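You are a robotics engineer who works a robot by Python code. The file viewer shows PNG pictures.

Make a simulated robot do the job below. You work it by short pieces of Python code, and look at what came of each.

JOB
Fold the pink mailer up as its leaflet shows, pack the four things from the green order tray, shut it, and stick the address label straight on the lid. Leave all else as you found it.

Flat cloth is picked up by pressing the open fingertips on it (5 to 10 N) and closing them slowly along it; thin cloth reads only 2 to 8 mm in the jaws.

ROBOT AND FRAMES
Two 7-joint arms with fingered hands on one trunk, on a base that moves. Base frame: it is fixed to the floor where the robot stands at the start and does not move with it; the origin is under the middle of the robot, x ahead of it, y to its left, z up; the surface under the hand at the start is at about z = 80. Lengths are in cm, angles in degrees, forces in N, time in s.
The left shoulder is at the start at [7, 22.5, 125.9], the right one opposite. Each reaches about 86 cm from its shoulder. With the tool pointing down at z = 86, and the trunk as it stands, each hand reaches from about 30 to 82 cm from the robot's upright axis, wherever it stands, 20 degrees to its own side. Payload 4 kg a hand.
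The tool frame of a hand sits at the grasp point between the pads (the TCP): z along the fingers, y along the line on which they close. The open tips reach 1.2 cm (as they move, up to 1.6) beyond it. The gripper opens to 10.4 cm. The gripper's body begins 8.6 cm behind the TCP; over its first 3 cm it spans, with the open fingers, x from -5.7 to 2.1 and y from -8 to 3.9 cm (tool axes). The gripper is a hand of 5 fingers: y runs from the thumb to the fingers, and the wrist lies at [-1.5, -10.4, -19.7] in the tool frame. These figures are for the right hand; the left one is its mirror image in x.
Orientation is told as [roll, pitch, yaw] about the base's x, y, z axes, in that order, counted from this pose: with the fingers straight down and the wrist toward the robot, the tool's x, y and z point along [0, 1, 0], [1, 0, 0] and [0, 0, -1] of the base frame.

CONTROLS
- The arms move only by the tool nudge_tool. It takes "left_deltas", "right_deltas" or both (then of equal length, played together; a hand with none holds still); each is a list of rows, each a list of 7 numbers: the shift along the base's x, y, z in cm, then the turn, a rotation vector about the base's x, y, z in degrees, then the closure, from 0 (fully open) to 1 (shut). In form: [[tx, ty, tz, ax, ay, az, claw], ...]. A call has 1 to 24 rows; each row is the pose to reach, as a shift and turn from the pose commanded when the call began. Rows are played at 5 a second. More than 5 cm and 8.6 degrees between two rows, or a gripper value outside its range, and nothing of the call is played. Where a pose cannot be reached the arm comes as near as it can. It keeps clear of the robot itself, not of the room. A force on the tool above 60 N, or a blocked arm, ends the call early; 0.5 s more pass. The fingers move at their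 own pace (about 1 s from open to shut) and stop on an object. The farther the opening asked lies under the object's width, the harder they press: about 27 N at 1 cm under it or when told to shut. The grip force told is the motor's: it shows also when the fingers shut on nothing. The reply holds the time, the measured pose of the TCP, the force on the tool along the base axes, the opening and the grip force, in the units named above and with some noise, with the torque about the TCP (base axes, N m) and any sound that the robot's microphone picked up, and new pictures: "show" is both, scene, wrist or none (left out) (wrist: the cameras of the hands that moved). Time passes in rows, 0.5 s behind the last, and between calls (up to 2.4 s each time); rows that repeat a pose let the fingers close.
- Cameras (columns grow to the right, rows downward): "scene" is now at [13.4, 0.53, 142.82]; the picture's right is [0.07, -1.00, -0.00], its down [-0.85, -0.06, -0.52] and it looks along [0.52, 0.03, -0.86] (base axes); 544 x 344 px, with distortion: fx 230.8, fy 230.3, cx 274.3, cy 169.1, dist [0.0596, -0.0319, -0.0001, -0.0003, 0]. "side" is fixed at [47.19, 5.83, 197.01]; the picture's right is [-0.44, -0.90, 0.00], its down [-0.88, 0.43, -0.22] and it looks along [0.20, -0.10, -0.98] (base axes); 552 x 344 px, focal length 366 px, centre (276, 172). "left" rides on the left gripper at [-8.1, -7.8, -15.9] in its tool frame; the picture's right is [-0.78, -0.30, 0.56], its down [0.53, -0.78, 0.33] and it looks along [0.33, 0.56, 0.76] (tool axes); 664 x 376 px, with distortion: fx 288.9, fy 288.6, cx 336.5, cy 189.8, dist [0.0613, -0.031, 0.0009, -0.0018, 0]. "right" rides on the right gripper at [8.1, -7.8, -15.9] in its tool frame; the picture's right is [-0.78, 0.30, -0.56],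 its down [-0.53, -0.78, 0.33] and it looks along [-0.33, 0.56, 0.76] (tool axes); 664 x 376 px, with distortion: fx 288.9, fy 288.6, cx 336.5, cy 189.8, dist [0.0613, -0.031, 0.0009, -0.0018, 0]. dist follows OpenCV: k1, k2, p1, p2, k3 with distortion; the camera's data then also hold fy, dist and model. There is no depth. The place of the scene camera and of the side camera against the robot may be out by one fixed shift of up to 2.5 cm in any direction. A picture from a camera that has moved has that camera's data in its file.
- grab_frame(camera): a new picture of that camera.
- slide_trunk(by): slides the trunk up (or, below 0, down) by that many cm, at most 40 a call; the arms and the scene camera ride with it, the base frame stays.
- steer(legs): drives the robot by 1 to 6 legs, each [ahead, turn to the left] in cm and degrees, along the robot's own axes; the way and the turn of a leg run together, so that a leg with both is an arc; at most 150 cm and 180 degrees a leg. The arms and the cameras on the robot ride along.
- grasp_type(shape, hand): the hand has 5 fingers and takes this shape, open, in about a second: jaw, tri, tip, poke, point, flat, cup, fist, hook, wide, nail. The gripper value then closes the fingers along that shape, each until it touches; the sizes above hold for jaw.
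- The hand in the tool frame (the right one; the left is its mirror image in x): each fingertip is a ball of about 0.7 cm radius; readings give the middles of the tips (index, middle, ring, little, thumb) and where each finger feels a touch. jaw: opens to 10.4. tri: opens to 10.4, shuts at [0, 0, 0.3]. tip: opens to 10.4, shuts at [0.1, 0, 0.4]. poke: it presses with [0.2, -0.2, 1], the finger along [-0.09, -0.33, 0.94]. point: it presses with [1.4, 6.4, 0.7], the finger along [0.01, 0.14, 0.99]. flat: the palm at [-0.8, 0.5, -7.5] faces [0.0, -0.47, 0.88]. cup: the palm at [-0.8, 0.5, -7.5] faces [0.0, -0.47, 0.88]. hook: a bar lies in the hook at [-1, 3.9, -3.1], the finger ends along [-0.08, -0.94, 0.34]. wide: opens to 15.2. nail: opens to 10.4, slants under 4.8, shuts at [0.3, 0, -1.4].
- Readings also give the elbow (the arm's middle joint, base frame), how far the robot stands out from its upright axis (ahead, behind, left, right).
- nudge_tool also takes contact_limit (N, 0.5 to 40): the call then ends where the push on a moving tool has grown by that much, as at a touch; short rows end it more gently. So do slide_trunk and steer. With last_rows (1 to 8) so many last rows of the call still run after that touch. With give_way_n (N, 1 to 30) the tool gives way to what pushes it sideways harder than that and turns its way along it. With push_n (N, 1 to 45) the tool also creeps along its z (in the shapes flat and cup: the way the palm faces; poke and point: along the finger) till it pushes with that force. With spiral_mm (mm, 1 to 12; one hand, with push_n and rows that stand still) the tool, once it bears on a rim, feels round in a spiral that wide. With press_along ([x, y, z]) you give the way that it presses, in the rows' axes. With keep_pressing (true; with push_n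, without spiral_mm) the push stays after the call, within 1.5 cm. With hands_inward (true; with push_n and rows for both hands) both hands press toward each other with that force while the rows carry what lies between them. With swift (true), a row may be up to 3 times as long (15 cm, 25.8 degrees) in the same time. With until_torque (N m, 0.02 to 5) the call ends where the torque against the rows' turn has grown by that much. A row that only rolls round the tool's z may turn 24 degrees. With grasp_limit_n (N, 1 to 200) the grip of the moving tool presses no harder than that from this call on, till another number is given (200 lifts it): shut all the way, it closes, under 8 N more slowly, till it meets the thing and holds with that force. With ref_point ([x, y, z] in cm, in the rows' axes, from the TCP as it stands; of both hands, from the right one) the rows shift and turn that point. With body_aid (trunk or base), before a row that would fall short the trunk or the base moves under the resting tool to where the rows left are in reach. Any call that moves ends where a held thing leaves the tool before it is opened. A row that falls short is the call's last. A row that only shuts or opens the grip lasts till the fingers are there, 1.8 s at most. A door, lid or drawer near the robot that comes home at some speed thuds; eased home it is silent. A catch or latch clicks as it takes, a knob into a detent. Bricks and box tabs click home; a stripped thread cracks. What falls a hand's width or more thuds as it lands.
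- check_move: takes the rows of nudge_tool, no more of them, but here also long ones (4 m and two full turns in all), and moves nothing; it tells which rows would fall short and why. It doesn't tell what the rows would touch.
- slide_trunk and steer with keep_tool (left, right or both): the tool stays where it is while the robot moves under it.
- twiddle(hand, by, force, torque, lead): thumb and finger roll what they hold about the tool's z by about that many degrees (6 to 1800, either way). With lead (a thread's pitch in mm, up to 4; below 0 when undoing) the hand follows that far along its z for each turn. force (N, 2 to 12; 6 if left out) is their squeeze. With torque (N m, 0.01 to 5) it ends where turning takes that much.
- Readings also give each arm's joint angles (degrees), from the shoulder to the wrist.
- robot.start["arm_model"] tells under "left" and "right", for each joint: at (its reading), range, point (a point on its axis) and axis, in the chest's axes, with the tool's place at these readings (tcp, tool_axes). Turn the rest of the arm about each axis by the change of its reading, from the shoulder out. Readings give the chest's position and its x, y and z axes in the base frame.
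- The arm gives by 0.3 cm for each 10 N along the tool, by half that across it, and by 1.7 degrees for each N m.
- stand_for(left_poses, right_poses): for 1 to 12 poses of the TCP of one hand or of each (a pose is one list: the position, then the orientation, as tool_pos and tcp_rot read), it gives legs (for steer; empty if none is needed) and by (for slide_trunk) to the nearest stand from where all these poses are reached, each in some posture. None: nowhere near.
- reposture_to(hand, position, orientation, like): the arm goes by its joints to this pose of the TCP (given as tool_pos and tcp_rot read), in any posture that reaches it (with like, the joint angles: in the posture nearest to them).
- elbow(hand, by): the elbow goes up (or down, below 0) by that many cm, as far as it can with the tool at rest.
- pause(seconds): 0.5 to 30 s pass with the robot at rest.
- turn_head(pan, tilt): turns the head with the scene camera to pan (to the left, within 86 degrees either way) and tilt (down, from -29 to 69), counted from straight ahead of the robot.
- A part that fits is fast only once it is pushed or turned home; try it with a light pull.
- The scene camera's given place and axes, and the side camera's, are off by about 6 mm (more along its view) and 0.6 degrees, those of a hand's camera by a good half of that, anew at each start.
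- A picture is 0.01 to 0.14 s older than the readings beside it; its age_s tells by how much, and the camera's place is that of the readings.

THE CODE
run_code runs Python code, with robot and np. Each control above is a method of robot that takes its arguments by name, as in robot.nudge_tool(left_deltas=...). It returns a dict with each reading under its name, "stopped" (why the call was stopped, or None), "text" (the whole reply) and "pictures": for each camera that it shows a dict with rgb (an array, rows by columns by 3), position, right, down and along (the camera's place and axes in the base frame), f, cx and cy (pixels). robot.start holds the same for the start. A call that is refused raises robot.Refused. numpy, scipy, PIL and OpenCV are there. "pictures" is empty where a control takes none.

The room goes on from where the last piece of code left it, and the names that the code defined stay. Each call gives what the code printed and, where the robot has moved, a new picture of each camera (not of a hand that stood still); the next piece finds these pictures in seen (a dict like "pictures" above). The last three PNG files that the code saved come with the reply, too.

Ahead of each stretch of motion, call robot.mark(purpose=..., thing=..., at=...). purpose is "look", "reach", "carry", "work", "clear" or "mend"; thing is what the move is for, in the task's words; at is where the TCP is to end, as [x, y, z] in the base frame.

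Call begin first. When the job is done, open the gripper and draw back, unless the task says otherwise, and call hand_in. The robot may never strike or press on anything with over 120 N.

Request:
begin()

```text
The code runs in /workdir/runs/start0.
time: 0.0
left_tool_pos: [46.08, 11.13, 100.99]
left_tcp_rot: [0.0, 0.0, 0.0]
left_wrist_force: [-0.6, 0.6, -0.1]
left_moment: [-0.03, -0.01, -0.01]
left_gripper_width: 10.36
left_grasp_force: 0.0
left_shape: jaw
left_fingertips: [[-0.59, 5.75, 0.26], [1.07, 5.92, 0.36], [2.75, 5.97, 0.0], [4.24, 5.76, -1.93], [-0.02, -5.85, 0.14]]
left_joint angles: [22.4, 5.5, -24.8, 130.2, -1.3, -114.7, 24.7]
left_elbow: [21.47, 24.77, 96.34]
right_tool_pos: [50.89, -34.13, 102.1]
right_tcp_rot: [-0.1, 0.0, -0.1]
right_wrist_force: [0.6, -0.1, 0.3]
right_moment: [0.04, -0.03, -0.02]
right_gripper_width: 10.36
right_grasp_force: 0.0
right_shape: jaw
right_fingertips: [[0.63, 5.82, 0.32], [-1.06, 5.91, 0.36], [-2.82, 5.9, 0.11], [-4.33, 5.71, -1.91], [0.03, -5.88, 0.2]]
right_joint angles: [35.4, 70.7, -34.2, 118.7, -126.1, 71.0, -139.3]
right_elbow: [15.22, -53.58, 117.0]
trunk travel left (down, up): [-75.4, 18.6]
robot x, y, heading: [-0.19, -0.03, 0.1]
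stands out: [58.5, 27.0, 31.7, 61.0]
chest position: [-0.01, -0.13, 125.79]
chest axes: [[1.0, 0.0, -0.0002], [0.0, 1.0, 0.0001], [0.0002, -0.0001, 1.0]]
head pan, tilt: [3.7, 58.8]
at 0 s; pictures: scene, right, left, side
```

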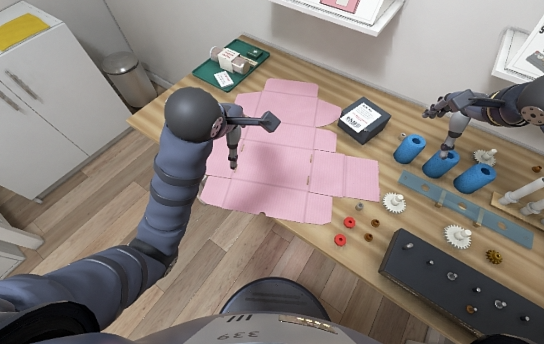

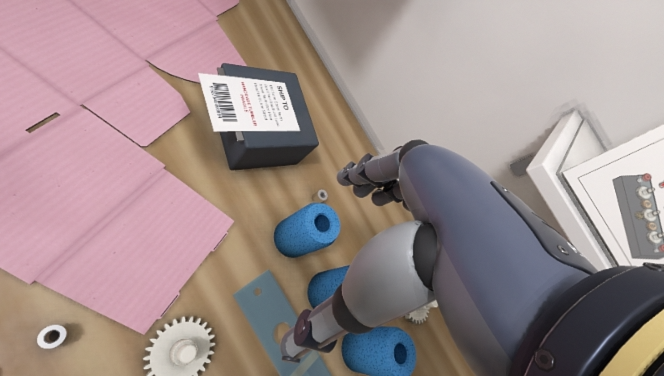

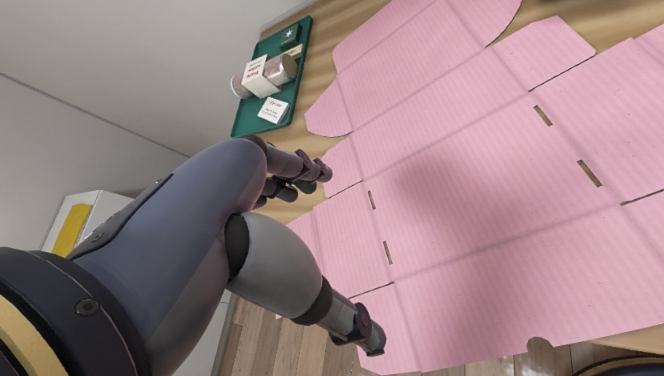

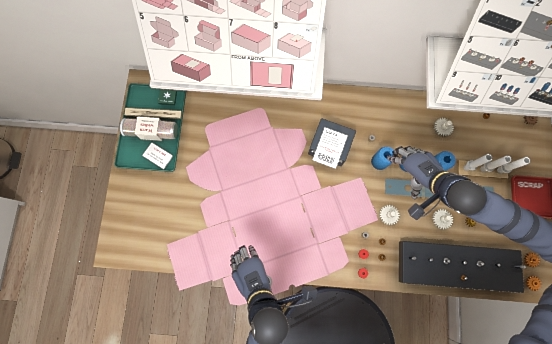

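```python
import numpy as np, cv2, os, pprint
from PIL import Image
print(os.getcwd())
print(robot.start.keys())
for k,v in robot.start['pictures'].items():
    print(k,{a:b for a,b in v.items() if a!='rgb'})
def save(im,name,s=3,box=None):
    im=np.asarray(im)
    if box is not None:
        x0,y0,x1,y1=box
        im=im[y0:y1,x0:x1]
    im=cv2.resize(im,None,fx=s,fy=s,interpolation=cv2.INTER_CUBIC)
    Image.fromarray(im).save(name)
P=robot.start['pictures']
save(P['side']['rgb'],'side.png',3)
save(P['scene']['rgb'],'scene.png',3)
pprint.pprint(robot.start['arm_model'])
print([m for m in dir(robot) if not m.startswith('_')])
```

```text
/workdir/runs/start0
dict_keys(['stopped', 'text', 'time', 'left_tool_pos', 'left_tcp_rot', 'left_wrist_force', 'left_moment', 'left_gripper_width', 'left_grasp_force', 'left_shape', 'left_fingertips', 'left_joint angles', 'left_elbow', 'right_tool_pos', 'right_tcp_rot', 'right_wrist_force', 'right_moment', 'right_gripper_width', 'right_grasp_force', 'right_shape', 'right_fingertips', 'right_joint angles', 'right_elbow', 'trunk travel left (down, up)', 'robot x, y, heading', 'stands out', 'chest position', 'chest axes', 'head pan, tilt', 'pictures', 'arm_model'])
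scene {'position': array([ 13.4 ,   0.53, 142.82]), 'right': array([ 6.540e-02, -9.979e-01, -1.000e-04]), 'down': array([-0.8536, -0.0558, -0.518 ]), 'along': array([ 0.5169,  0.034 , -0.8554]), 'f': 230.8, 'cx': 274.3, 'cy': 169.1, 'fy': 230.3, 'dist': array([ 0.0596, -0.0319, -0.0001, -0.0003,  0.    ]), 'model': 'radial', 'age_s': 0.036}
right {'position': array([ 43.  , -26.09, 118.15]), 'right': array([ 0.2969, -0.7761,  0.5564]), 'down': array([-0.7762, -0.5355, -0.3328]), 'along': array([ 0.5562, -0.3331, -0.7614]), 'f': 288.9, 'cx': 336.5, 'cy': 189.8, 'fy': 288.6, 'dist': array([ 0.0613, -0.031 ,  0.0009, -0.0018,  0.    ]), 'model': 'radial', 'age_s': 0.035}
left {'position': array([ 38.15,   2.85, 116.88]), 'right': array([-0.2953, -0.7755, -0.5579]), 'down': array([-0.7766,  0.535 , -0.3327]), 'along': array([ 0.5565,  0.3351, -0.7603]), 'f': 288.9, 'cx': 336.5, 'cy': 189.8, 'fy': 288.6, 'dist': array([ 0.0613, -0.031 ,  0.0009, -0.0018,  0.    ]), 'model': 'radial', 'age_s': 0.034}
side {'position': array([ 47.19,   5.83, 197.01]), 'right': array([-0.4375, -0.8992,  0.    ]), 'down': array([-0.8777,  0.427 , -0.2173]), 'along': array([ 0.1954, -0.0951, -0.9761]), 'f': 366.3, 'cx': 276.0, 'cy': 172.0, 'age_s': 0.024}
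{'left': {'at': [22.38, 5.52, -24.76, 130.25, -1.35, -114.69, 24.74],
          'axis': [[0.0, -1.0, 0.0001],
                   [0.9247, 0.0001, 0.3808],
                   [-0.379, -0.0961, 0.9204],
                   [-0.3541, -0.9039, -0.2402],
                   [-0.4077, 0.3803, -0.8302],
                   [-0.3342, -0.9082, -0.2519],
                   [-0.6018, -0.0001, 0.7986]],
          'point': [[6.98, 15.52, 0.01],
                    [6.98, 22.52, 0.0],
                    [10.73, 23.47, -9.11],
                    [21.2, 24.85, -29.75],
                    [26.93, 20.69, -22.52],
                    [35.52, 12.67, -5.02],
                    [38.83, 12.67, -9.41]],
          'range': [[-66.0, 170.0],
                    [-23.0, 147.0],
                    [-147.0, 147.0],
                    [2.0, 144.0],
                    [-164.0, 164.0],
                    [-115.0, 115.0],
                    [-172.0, 172.0]],
          'slides': [False, False, False, False, False, False, False],
          'tcp': [45.97, 11.17, -24.75],
          'tool_axes': [[-0.0001, 1.0, 0.0],
                        [1.0, 0.0001, 0.0],
                        [0.0, 0.0, -1.0]]},
 'right': {'at': [35.38, 70.66, -34.19, 118.72, -126.06, 70.96, -139.29],
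           'axis': [[0.0, -1.0, 0.0001],
                    [-0.8153, -0.0001, -0.5791],
                    [0.1918, -0.9436, -0.2699],
                    [0.0063, -0.2738, 0.9618],
                    [0.7685, 0.6167, 0.1706],
                    [-0.5209, 0.7578, -0.3928],
                    [0.6019, -0.0002, -0.7985]],
           'point': [[6.98, -15.48, 0.01],
                     [6.98, -22.48, 0.01],
                     [8.88, -31.82, -2.66],
                     [15.27, -53.25, -8.8],
                     [24.18, -48.61, -7.54],
                     [40.38, -35.61, -3.94],
                     [43.69, -35.61, -8.34]],
           'range': [[-66.0, 170.0],
                     [-23.0, 147.0],
                     [-147.0, 147.0],
                     [2.0, 144.0],
                     [-164.0, 164.0],
                     [-115.0, 115.0],
                     [-172.0, 172.0]],
           'slides': [False, False, False, False, False, False, False],
           'tcp': [50.82, -34.11, -23.67],
           'tool_axes': [[-0.0001, 1.0, -0.0003],
                         [1.0, 0.0001, 0.0002],
                         [0.0002, -0.0003, -1.0]]}}
['Refused', 'start']
at 0 s; pictures: side.png, scene.png
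```

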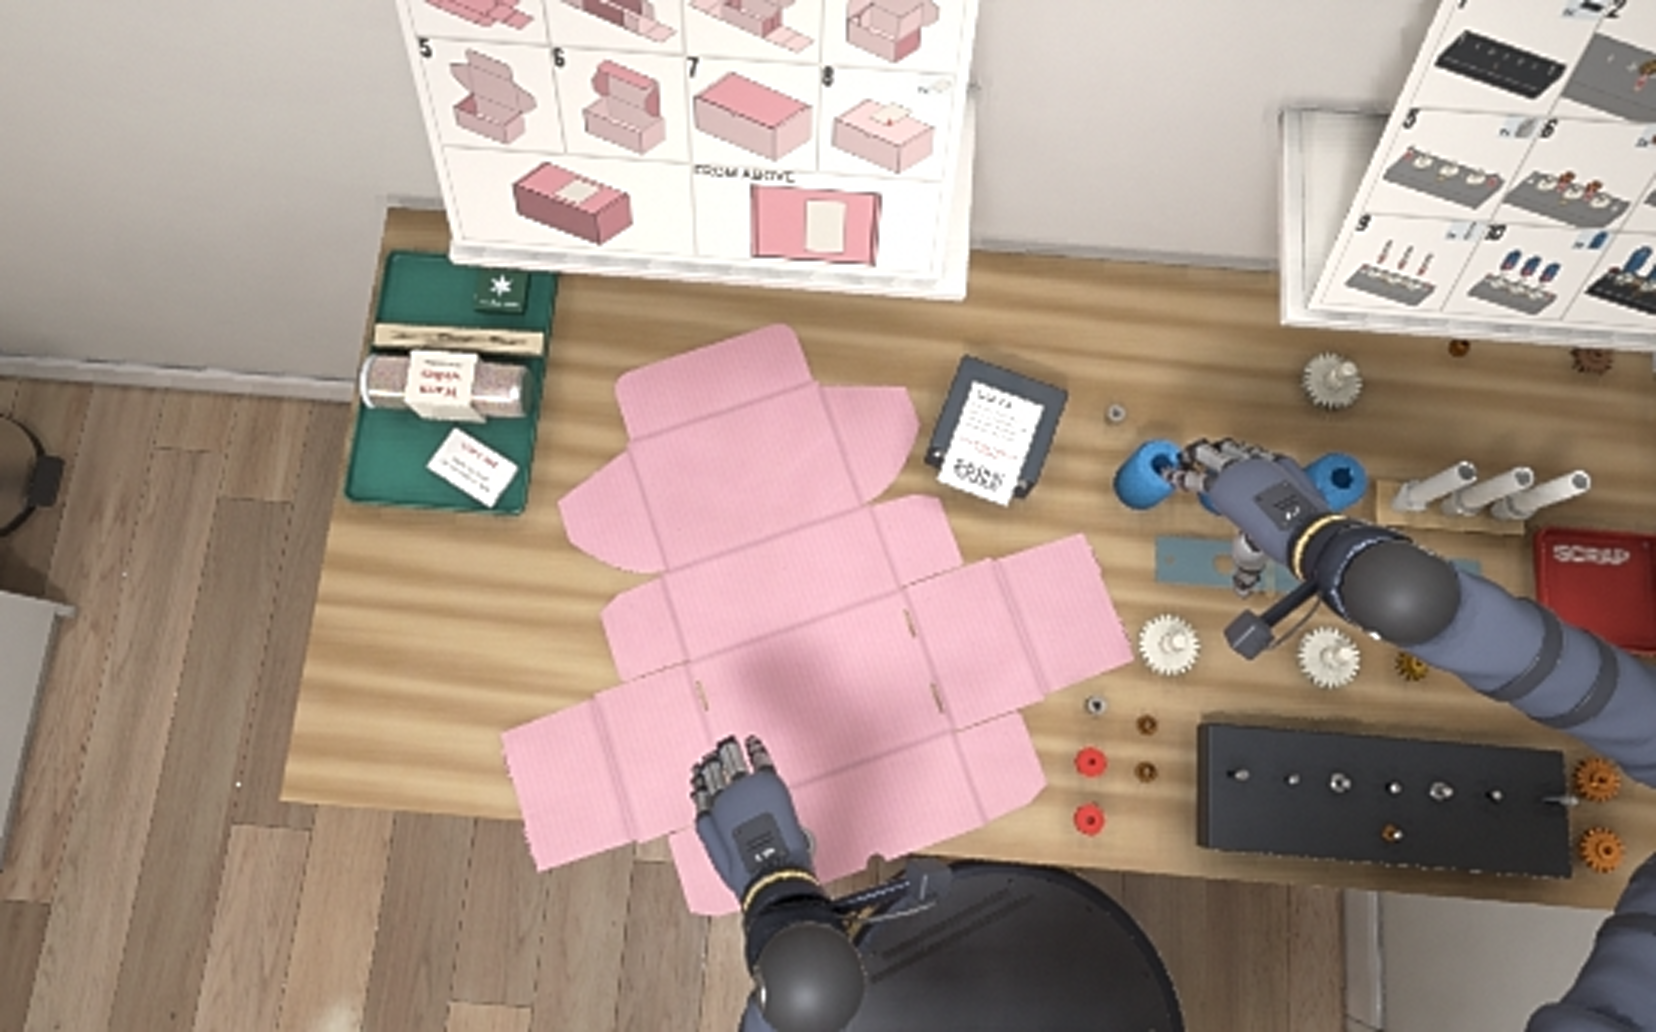

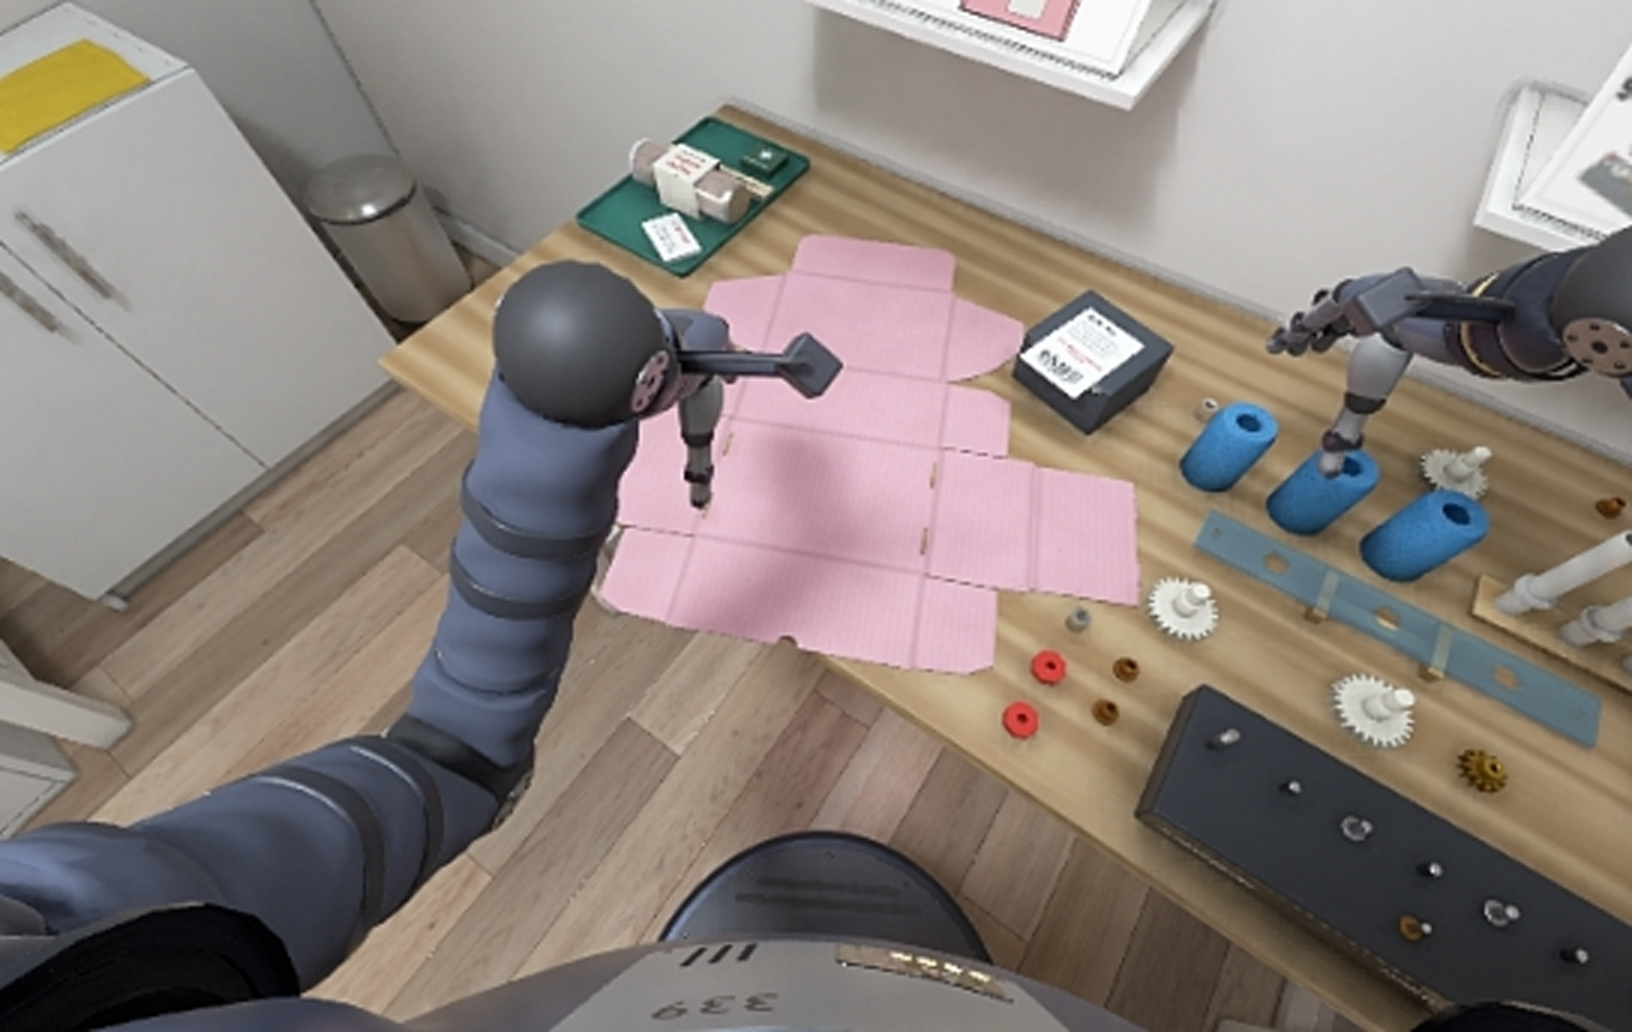

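```python
def ray(c,u,v):
    fx=c['f'];fy=c.get('fy',fx)
    K=np.array([[fx,0,c['cx']],[0,fy,c['cy']],[0,0,1.]])
    d=c.get('dist',np.zeros(5))
    p=cv2.undistortPoints(np.array([[[u,v]]],float),K,np.array(d,float))[0,0]
    r=p[0]*c['right']+p[1]*c['down']+c['along']
    return r/np.linalg.norm(r)
def unp(c,u,v,z=80):
    r=ray(c,u,v); t=(z-c['position'][2])/r[2]
    return c['position']+t*r
def proj(c,X):
    X=np.atleast_2d(np.array(X,float))-c['position']
    Q=np.stack([X@c['right'],X@c['down'],X@c['along']],1)
    fx=c['f'];fy=c.get('fy',fx)
    K=np.array([[fx,0,c['cx']],[0,fy,c['cy']],[0,0,1.]])
    p,_=cv2.projectPoints(Q,np.zeros(3),np.zeros(3),K,np.array(c.get('dist',np.zeros(5)),float))
    return p[:,0,:]
def tri(obs):
    A=np.zeros((3,3));b=np.zeros(3)
    for c,u,v in obs:
        r=ray(c,u,v);M=np.eye(3)-np.outer(r,r);A+=M;b+=M@c['position']
    X=np.linalg.solve(A,b)
    return X,[np.round(proj(c,X)[0]-[u,v],1) for c,u,v in obs]
np.set_printoptions(precision=2,suppress=True,linewidth=160)
def S(u,v,s=3,o=(0,0)): return ((u+.5)/s-.5+o[0],(v+.5)/s-.5+o[1])
print(tri([(P['side'],*S(965,297)),(P['scene'],*S(1132,107))]))
print(tri([(P['side'],*S(283,800)),(P['scene'],*S(378,360))]))
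print(tri([(P['side'],*S(875,263)),(P['scene'],*S(1063,40))]))
robot.mark(purpose="look",thing="leaflet of the pink mailer",at=[46.1,11.1,101.0])
r=robot.turn_head(pan=-5,tilt=18)
c=r['pictures']['scene'];print({a:b for a,b in c.items() if a!='rgb'})
LEAF=c
save(c['rgb'],'leaf.png',3)
```

```text
(array([ 77.44, -22.22, 107.93]), [array([ 0.6, -0.2]), array([-0.7,  0. ])])
(array([68.57, 57.9 , 79.84]), [array([ 0.9, -1. ]), array([-1.2,  0.2])])
(array([ 82.59, -15.94, 110.7 ]), [array([ 0.7, -0.3]), array([-0.8,  0.1])])
{'position': array([ 17.24,  -1.1 , 150.51]), 'right': array([-0.09, -1.  , -0.  ]), 'down': array([-0.31,  0.03, -0.95]), 'along': array([ 0.95, -0.08, -0.31]), 'f': 230.8, 'cx': 274.3, 'cy': 169.1, 'fy': 230.3, 'dist': array([ 0.06, -0.03, -0.  , -0.  ,  0.  ]), 'model': 'radial', 'age_s': 0.033}
at 1 s; pictures: scene, side, leaf.png
```

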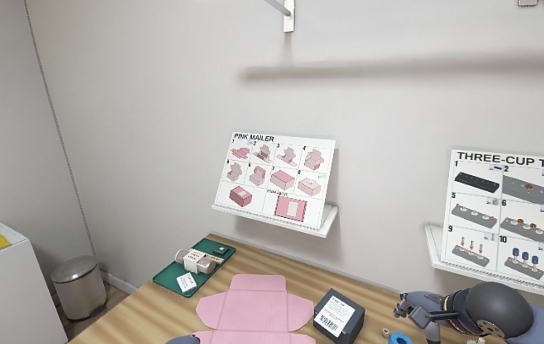

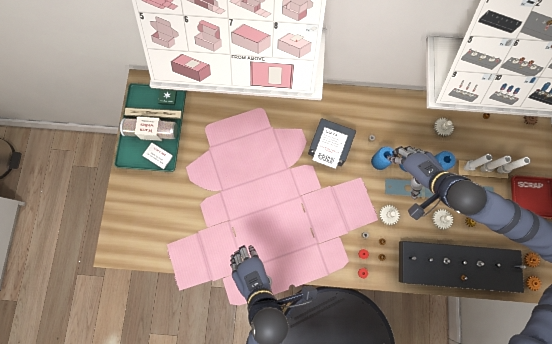

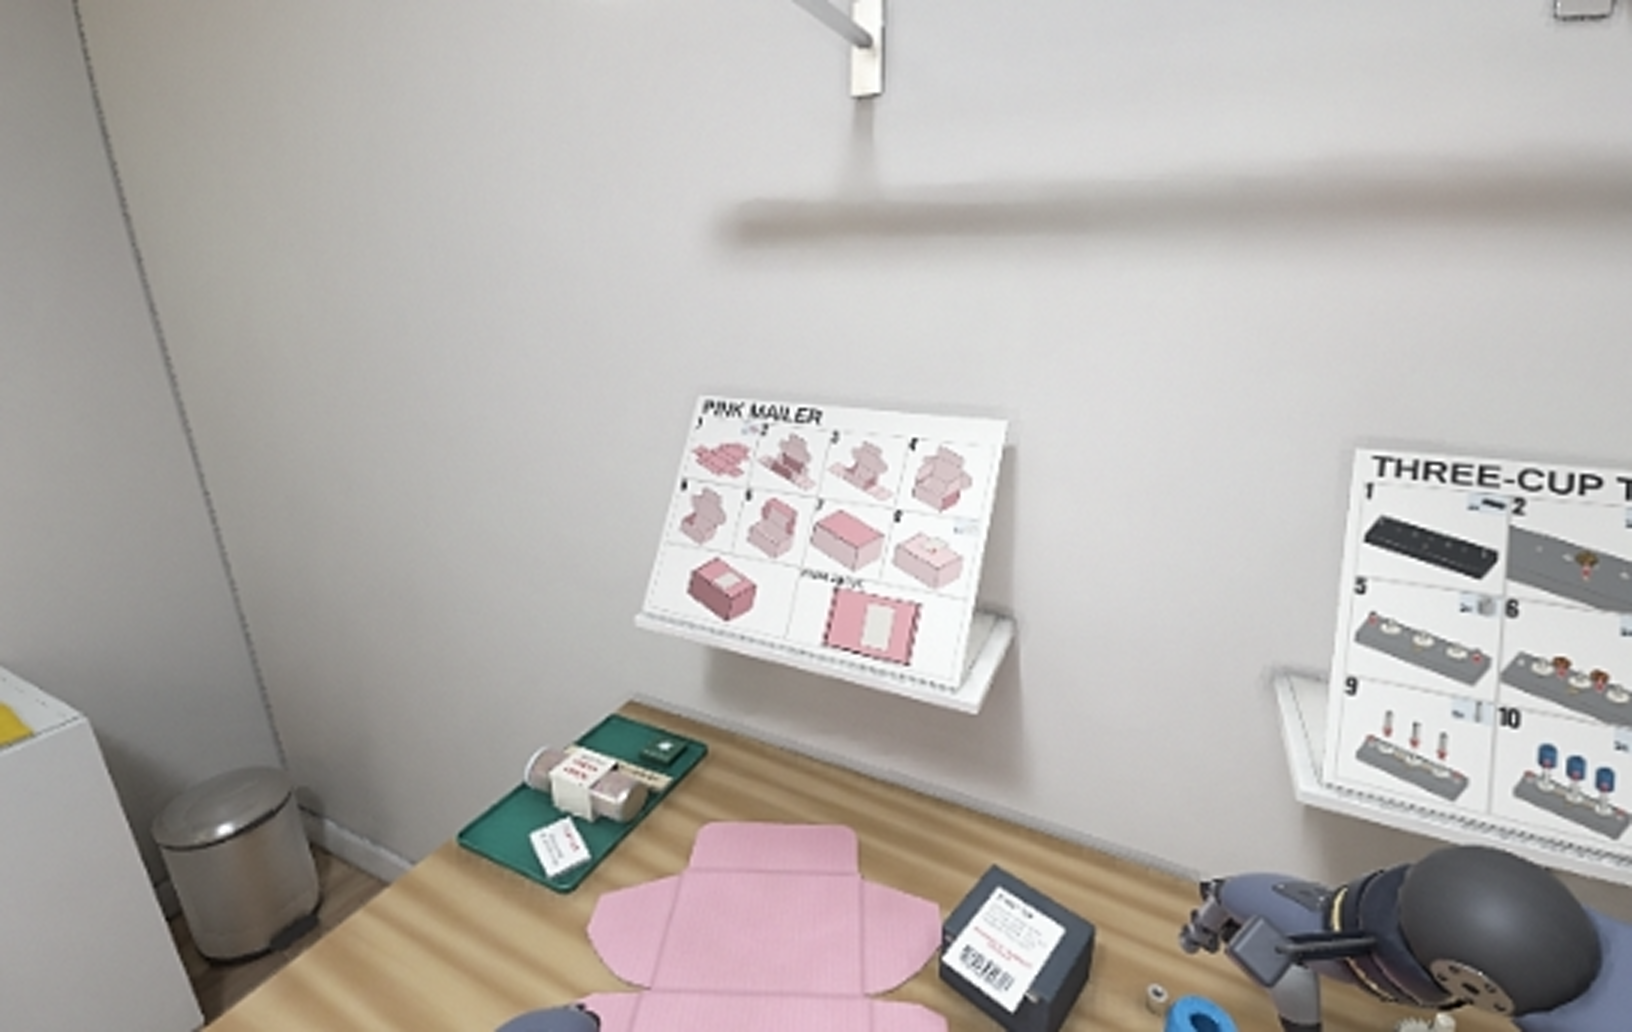

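```python
def grab(cam,n=1):
    ims=[]
    for i in range(n):
        r=robot.grab_frame(camera=cam)
        c=r['pictures'][cam]
        ims.append(c['rgb'].astype(float))
    c=dict(c);c['rgb']=np.clip(np.mean(ims,0)+.5,0,255).astype(np.uint8)
    return c
LEAF=grab('scene',5)
SIDE0=grab('side',5)
def savel(im,name,s=3,box=None):
    im=np.asarray(im)
    if box is not None:
        x0,y0,x1,y1=box
        im=im[y0:y1,x0:x1]
    im=cv2.resize(im,None,fx=s,fy=s,interpolation=cv2.INTER_LANCZOS4)
    Image.fromarray(im).save(name)
savel(LEAF['rgb'],'leaf.png',12,(210,128,340,235))
savel(SIDE0['rgb'],'leaf2.png',8,(128,0,330,100))
```

```text
at 1 s; pictures: leaf.png, leaf2.png
```

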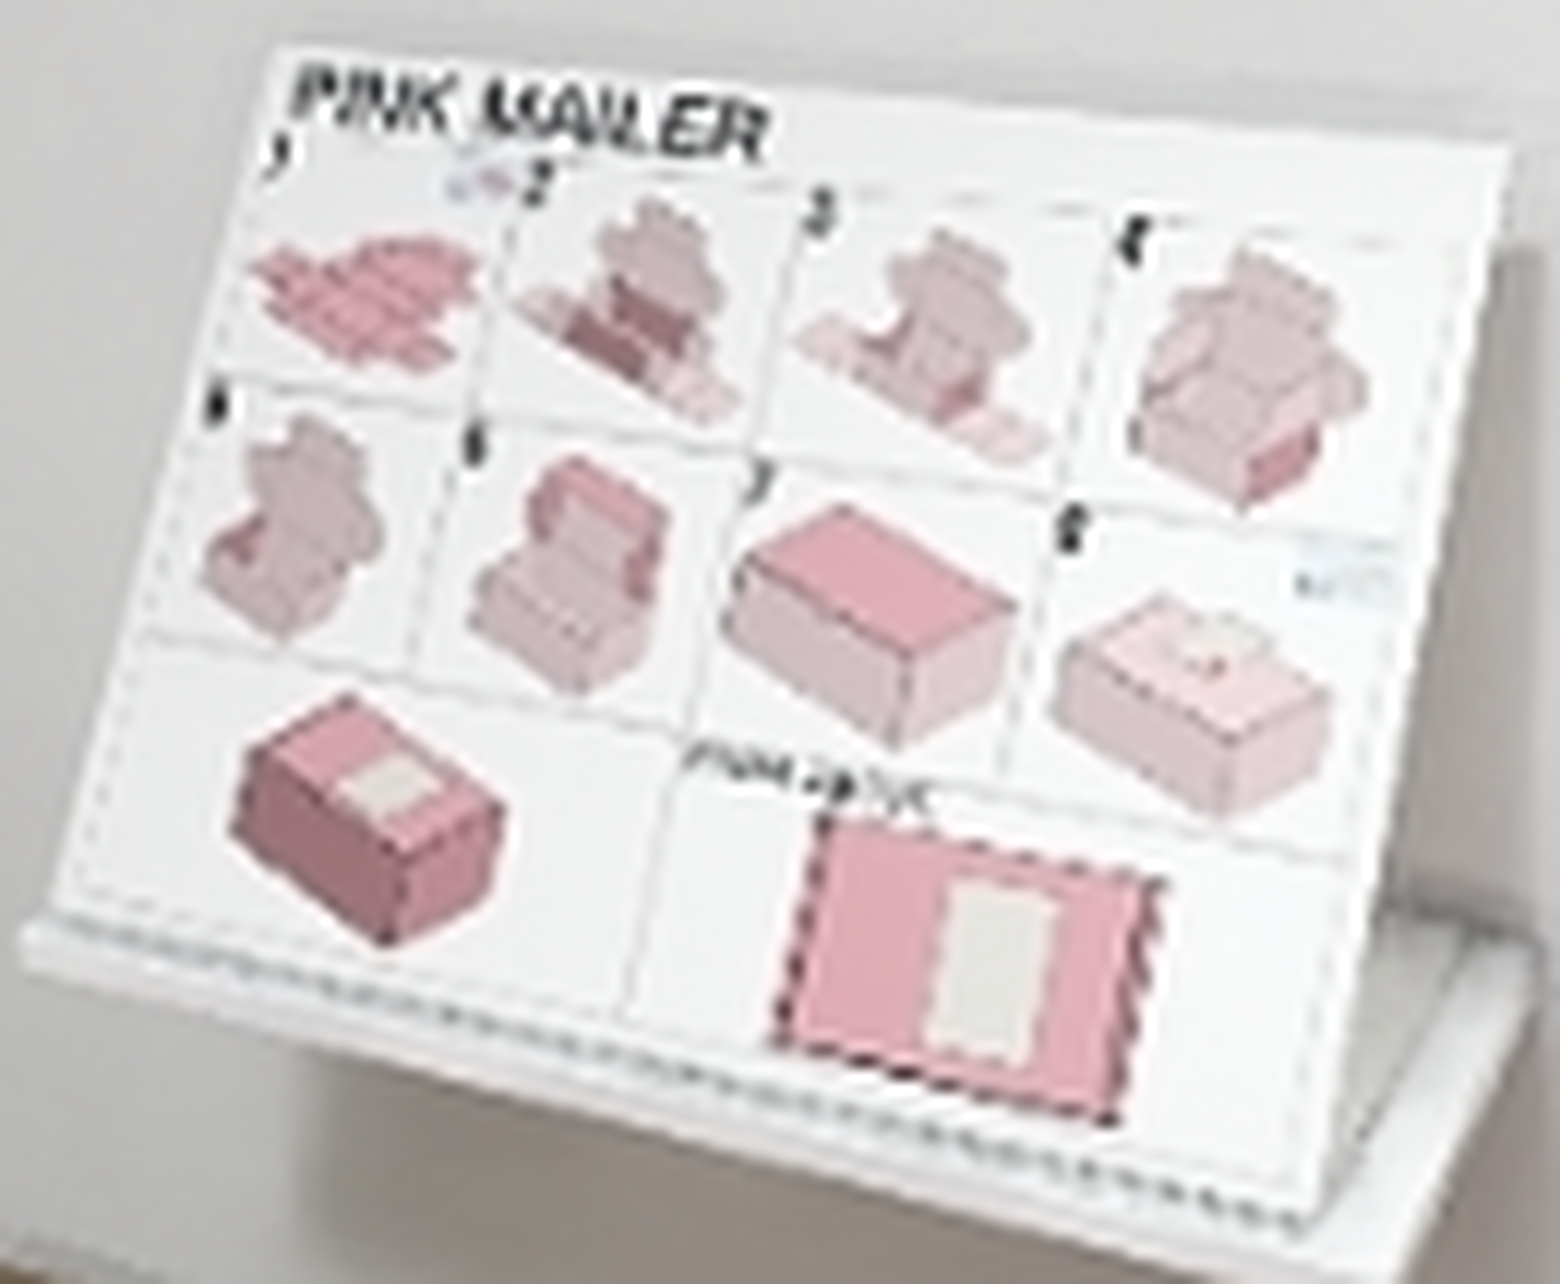

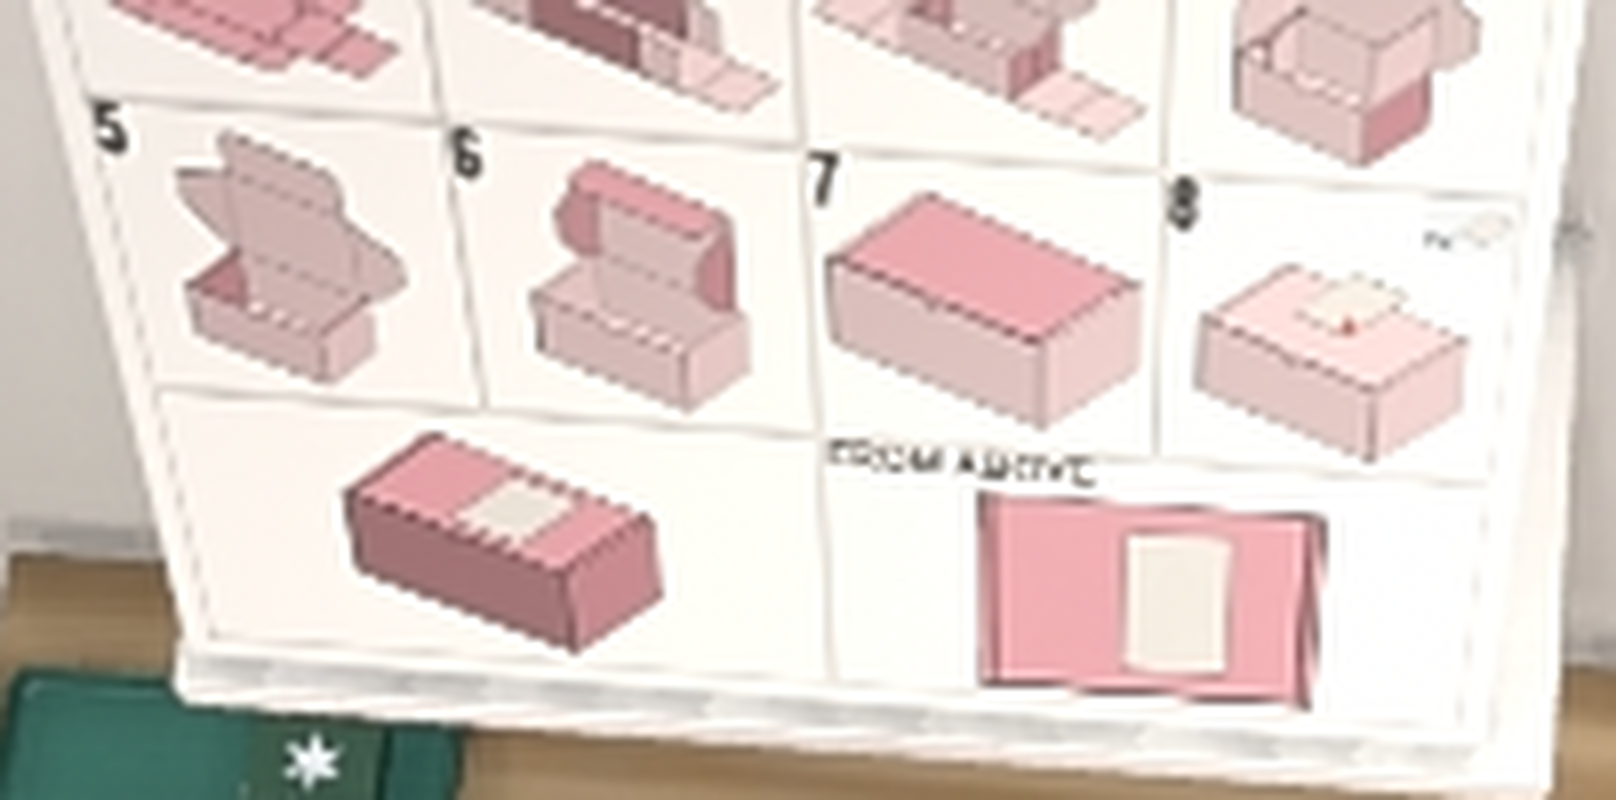

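```python
def rect(c,z,xr,yr,ppc=12,grid=5,name=None,T=None):
    # image: up = +x, left = +y
    xs=np.arange(xr[1],xr[0],-1/ppc);ys=np.arange(yr[1],yr[0],-1/ppc)
    Y,X=np.meshgrid(ys,xs)
    Pts=np.stack([X.ravel(),Y.ravel(),np.full(X.size,z)],1)
    if T is not None: Pts=T(Pts)
    Q=Pts-c['position'];Q=np.stack([Q@c['right'],Q@c['down'],Q@c['along']],1)
    x=Q[:,0]/Q[:,2];y=Q[:,1]/Q[:,2];r2=x*x+y*y
    d=c.get('dist',np.zeros(5))
    k=1+d[0]*r2+d[1]*r2*r2
    xd=x*k+2*d[2]*x*y+d[3]*(r2+2*x*x);yd=y*k+d[2]*(r2+2*y*y)+2*d[3]*x*y
    u=xd*c['f']+c['cx'];v=yd*c.get('fy',c['f'])+c['cy']
    bad=(Q[:,2]<=0)|(r2>2.6);u[bad]=-10
    im=cv2.remap(c['rgb'],u.reshape(X.shape).astype(np.float32),v.reshape(X.shape).astype(np.float32),cv2.INTER_CUBIC)
    if grid:
        ov=im.copy()
        for gx in np.arange(np.ceil(xr[0]/grid)*grid,xr[1],grid):
            py=int(round((xr[1]-gx)*ppc));cv2.line(ov,(0,py),(im.shape[1],py),(0,0,255),1)
        for gy in np.arange(np.ceil(yr[0]/grid)*grid,yr[1],grid):
            px=int(round((yr[1]-gy)*ppc));cv2.line(ov,(px,0),(px,im.shape[0]),(0,0,255),1)
        im=cv2.addWeighted(im,.75,ov,.25,0)
        for gx in np.arange(np.ceil(xr[0]/grid)*grid,xr[1],grid):
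            py=int(round((xr[1]-gx)*ppc));cv2.putText(im,'%g'%gx,(2,py+4),0,.45,(0,0,0),1)
        for gy in np.arange(np.ceil(yr[0]/grid)*grid,yr[1],grid):
            px=int(round((yr[1]-gy)*ppc));cv2.putText(im,'%g'%gy,(px-10,12),0,.45,(0,0,0),1)
    if name: Image.fromarray(im).save(name)
    return im
rect(SIDE0,80,(25,120),(-50,60),13,name='a.png');
rect(P['scene'],80,(25,120),(-50,60),13,name='b.png');
rect(P['left'],80,(25,120),(-50,60),13,name='c.png');
```

```text
at 1 s; pictures: a.png, b.png, c.png
```

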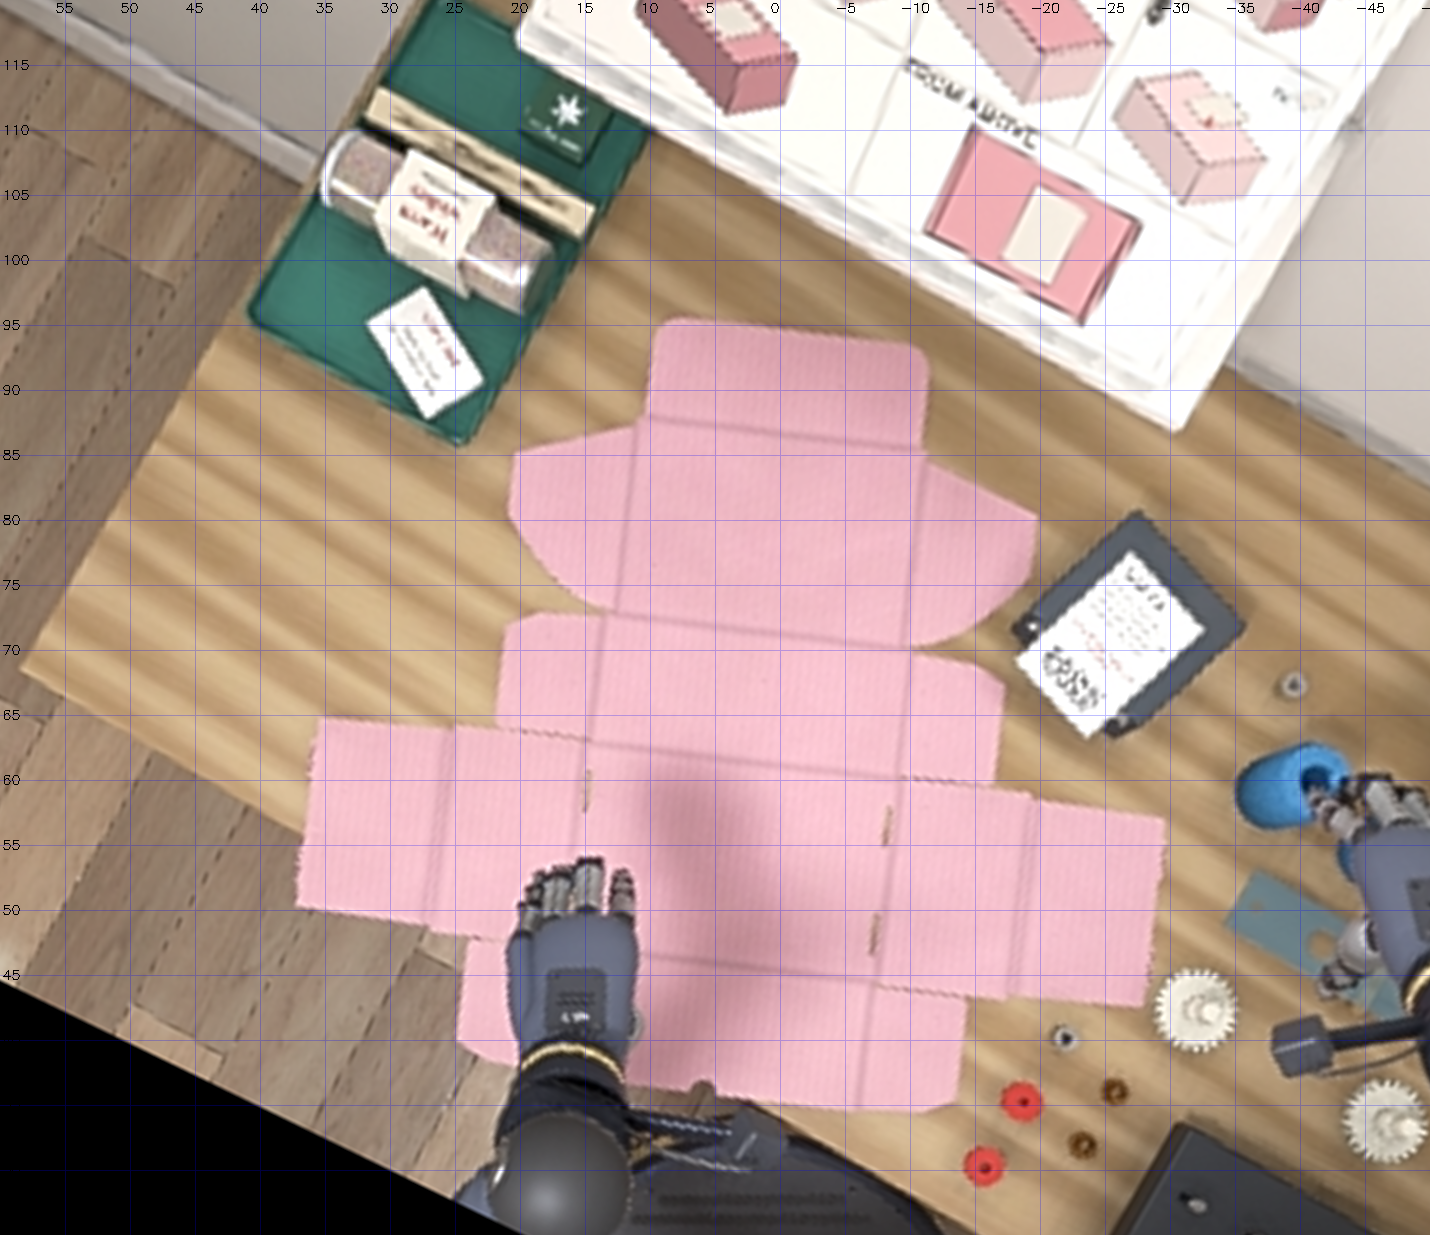

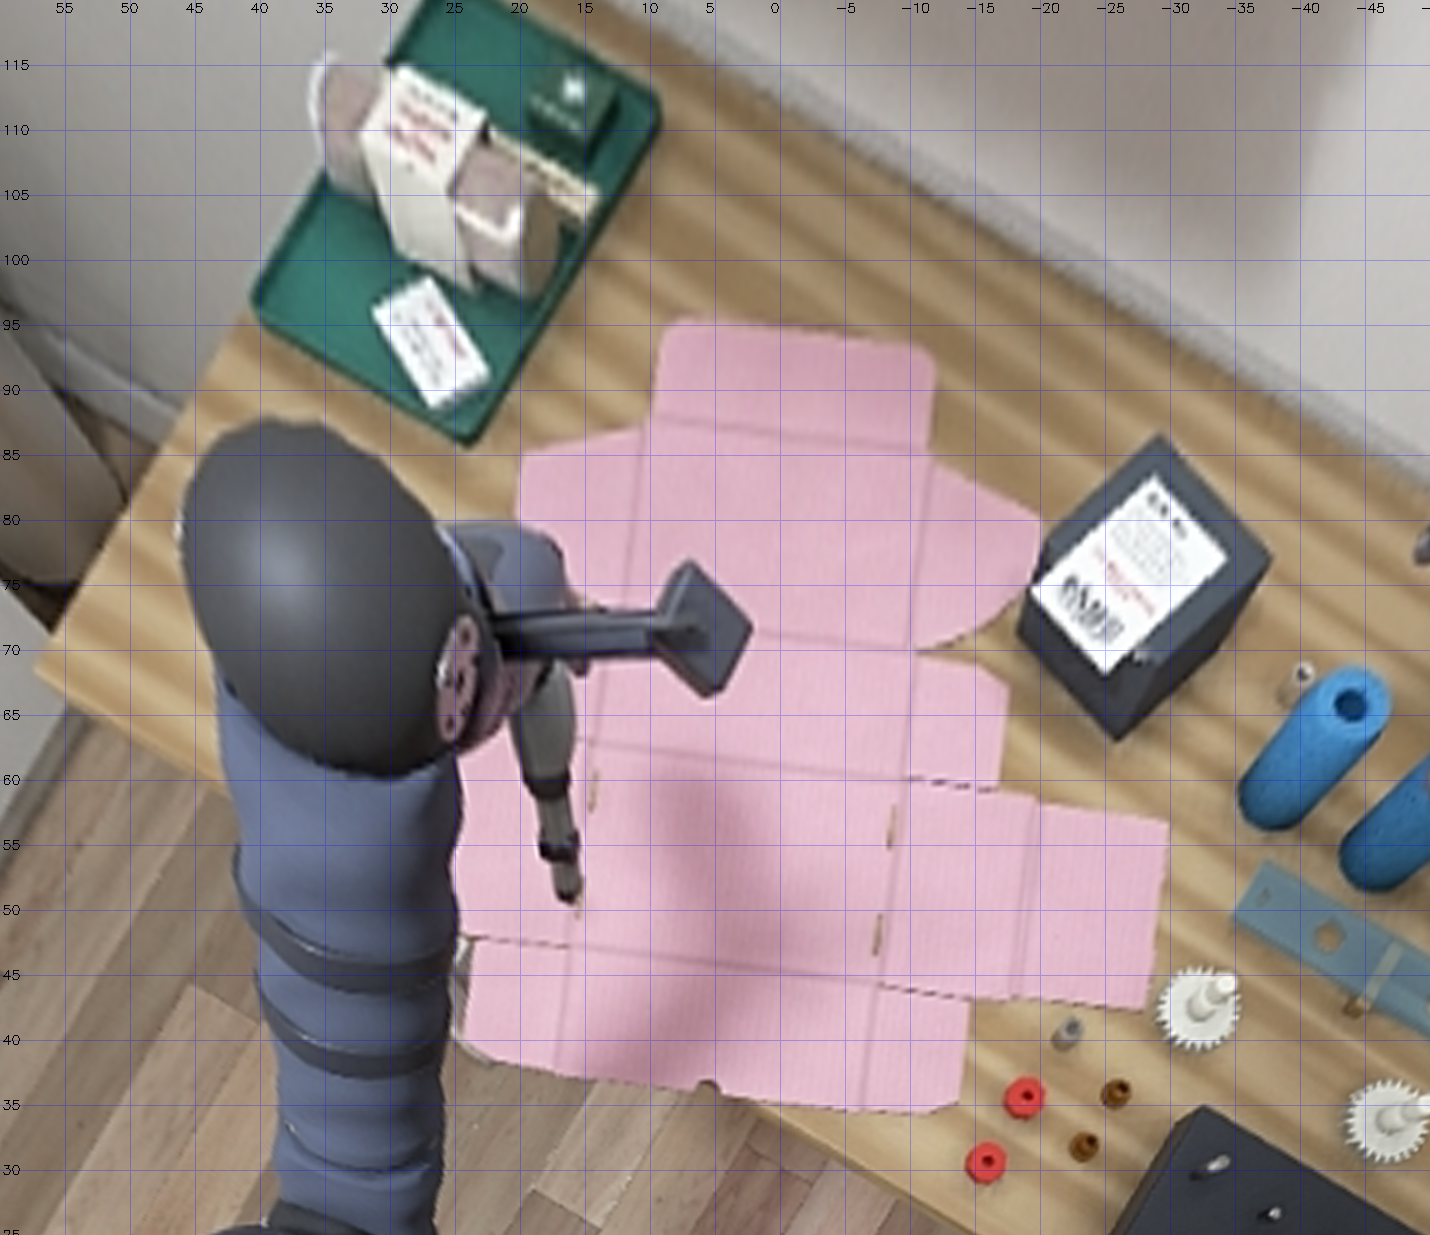

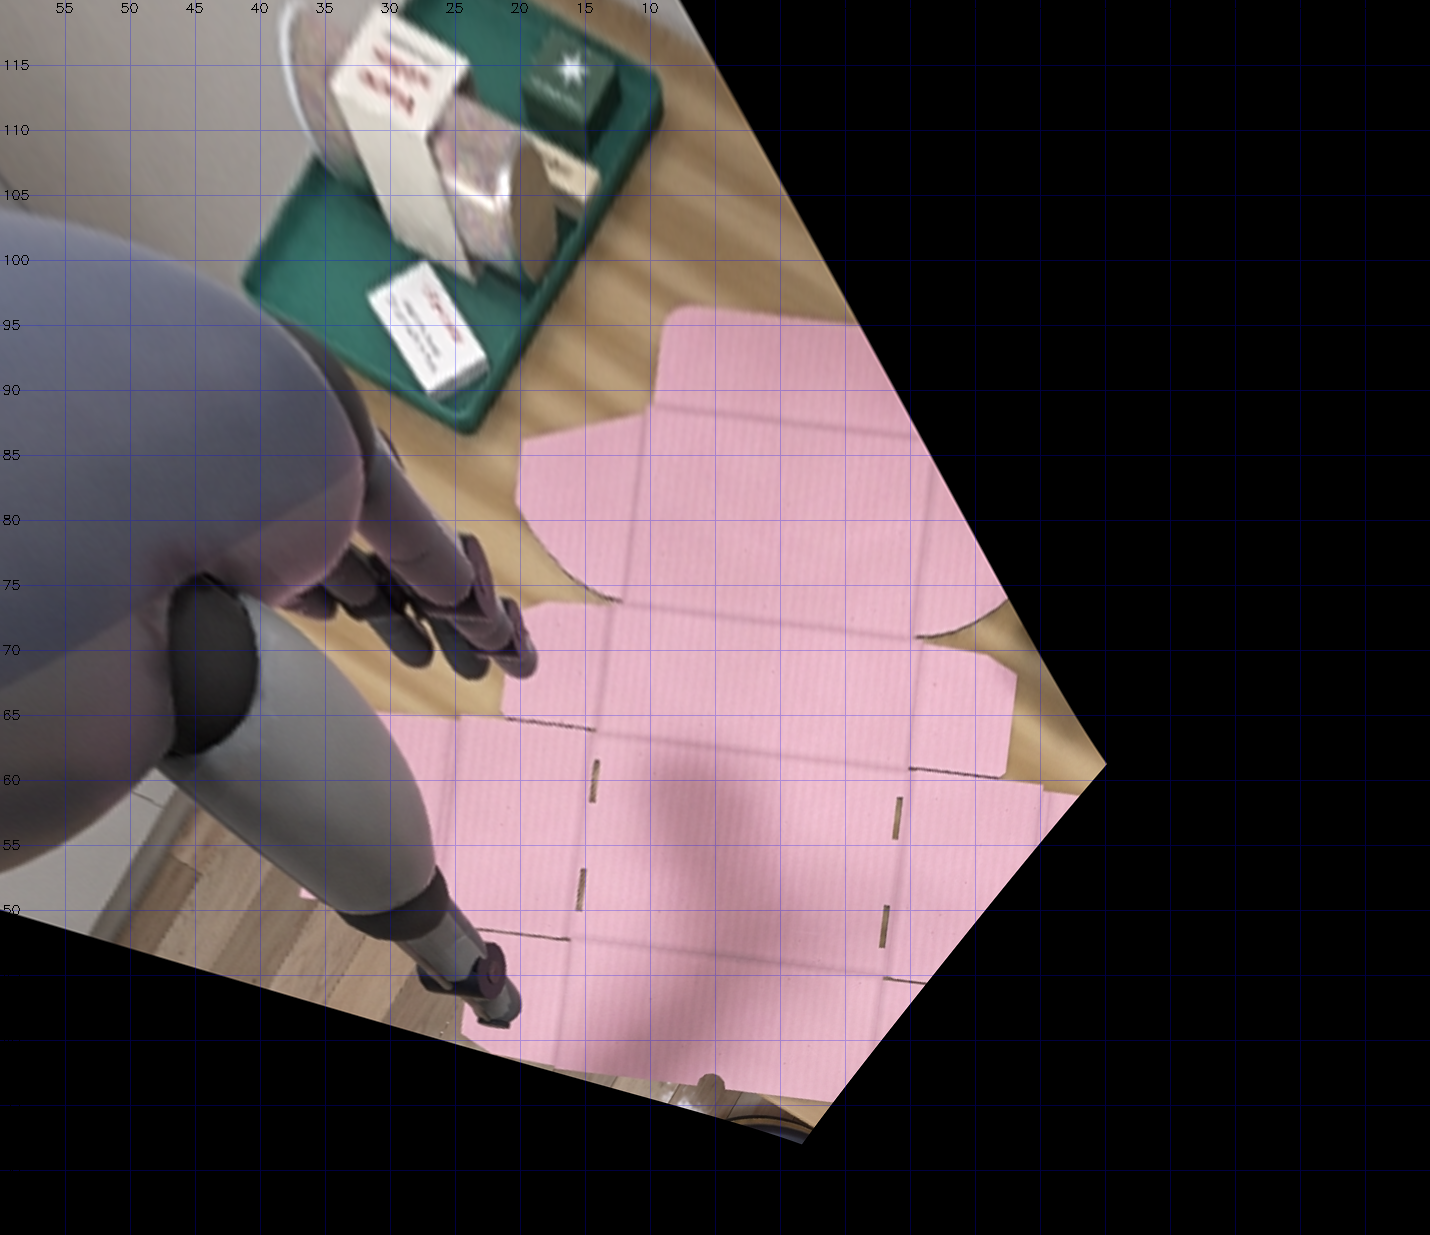

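```python
from scipy.spatial.transform import Rotation as Rot
def Rz(a): 
    a=np.radians(a);return np.array([[np.cos(a),-np.sin(a),0],[np.sin(a),np.cos(a),0],[0,0,1]])
BOX=dict(o=np.array([54.0,3.2,80.0]),a=-6.6)
def B2W(p): return np.asarray(p,float)@Rz(BOX['a']).T+BOX['o']
def W2B(p): return (np.asarray(p,float)-BOX['o'])@Rz(BOX['a'])
rect(P['left'],0.3,(-21,45),(-28,36),22,grid=2,name='c.png',T=B2W);
rect(P['right'],0.3,(-21,45),(-42,22),22,grid=2,name='b.png',T=B2W);
rect(SIDE0,0.3,(-21,45),(-38,36),22,grid=2,name='a.png',T=B2W);
```

```text
at 1 s; pictures: c.png, b.png, a.png
```

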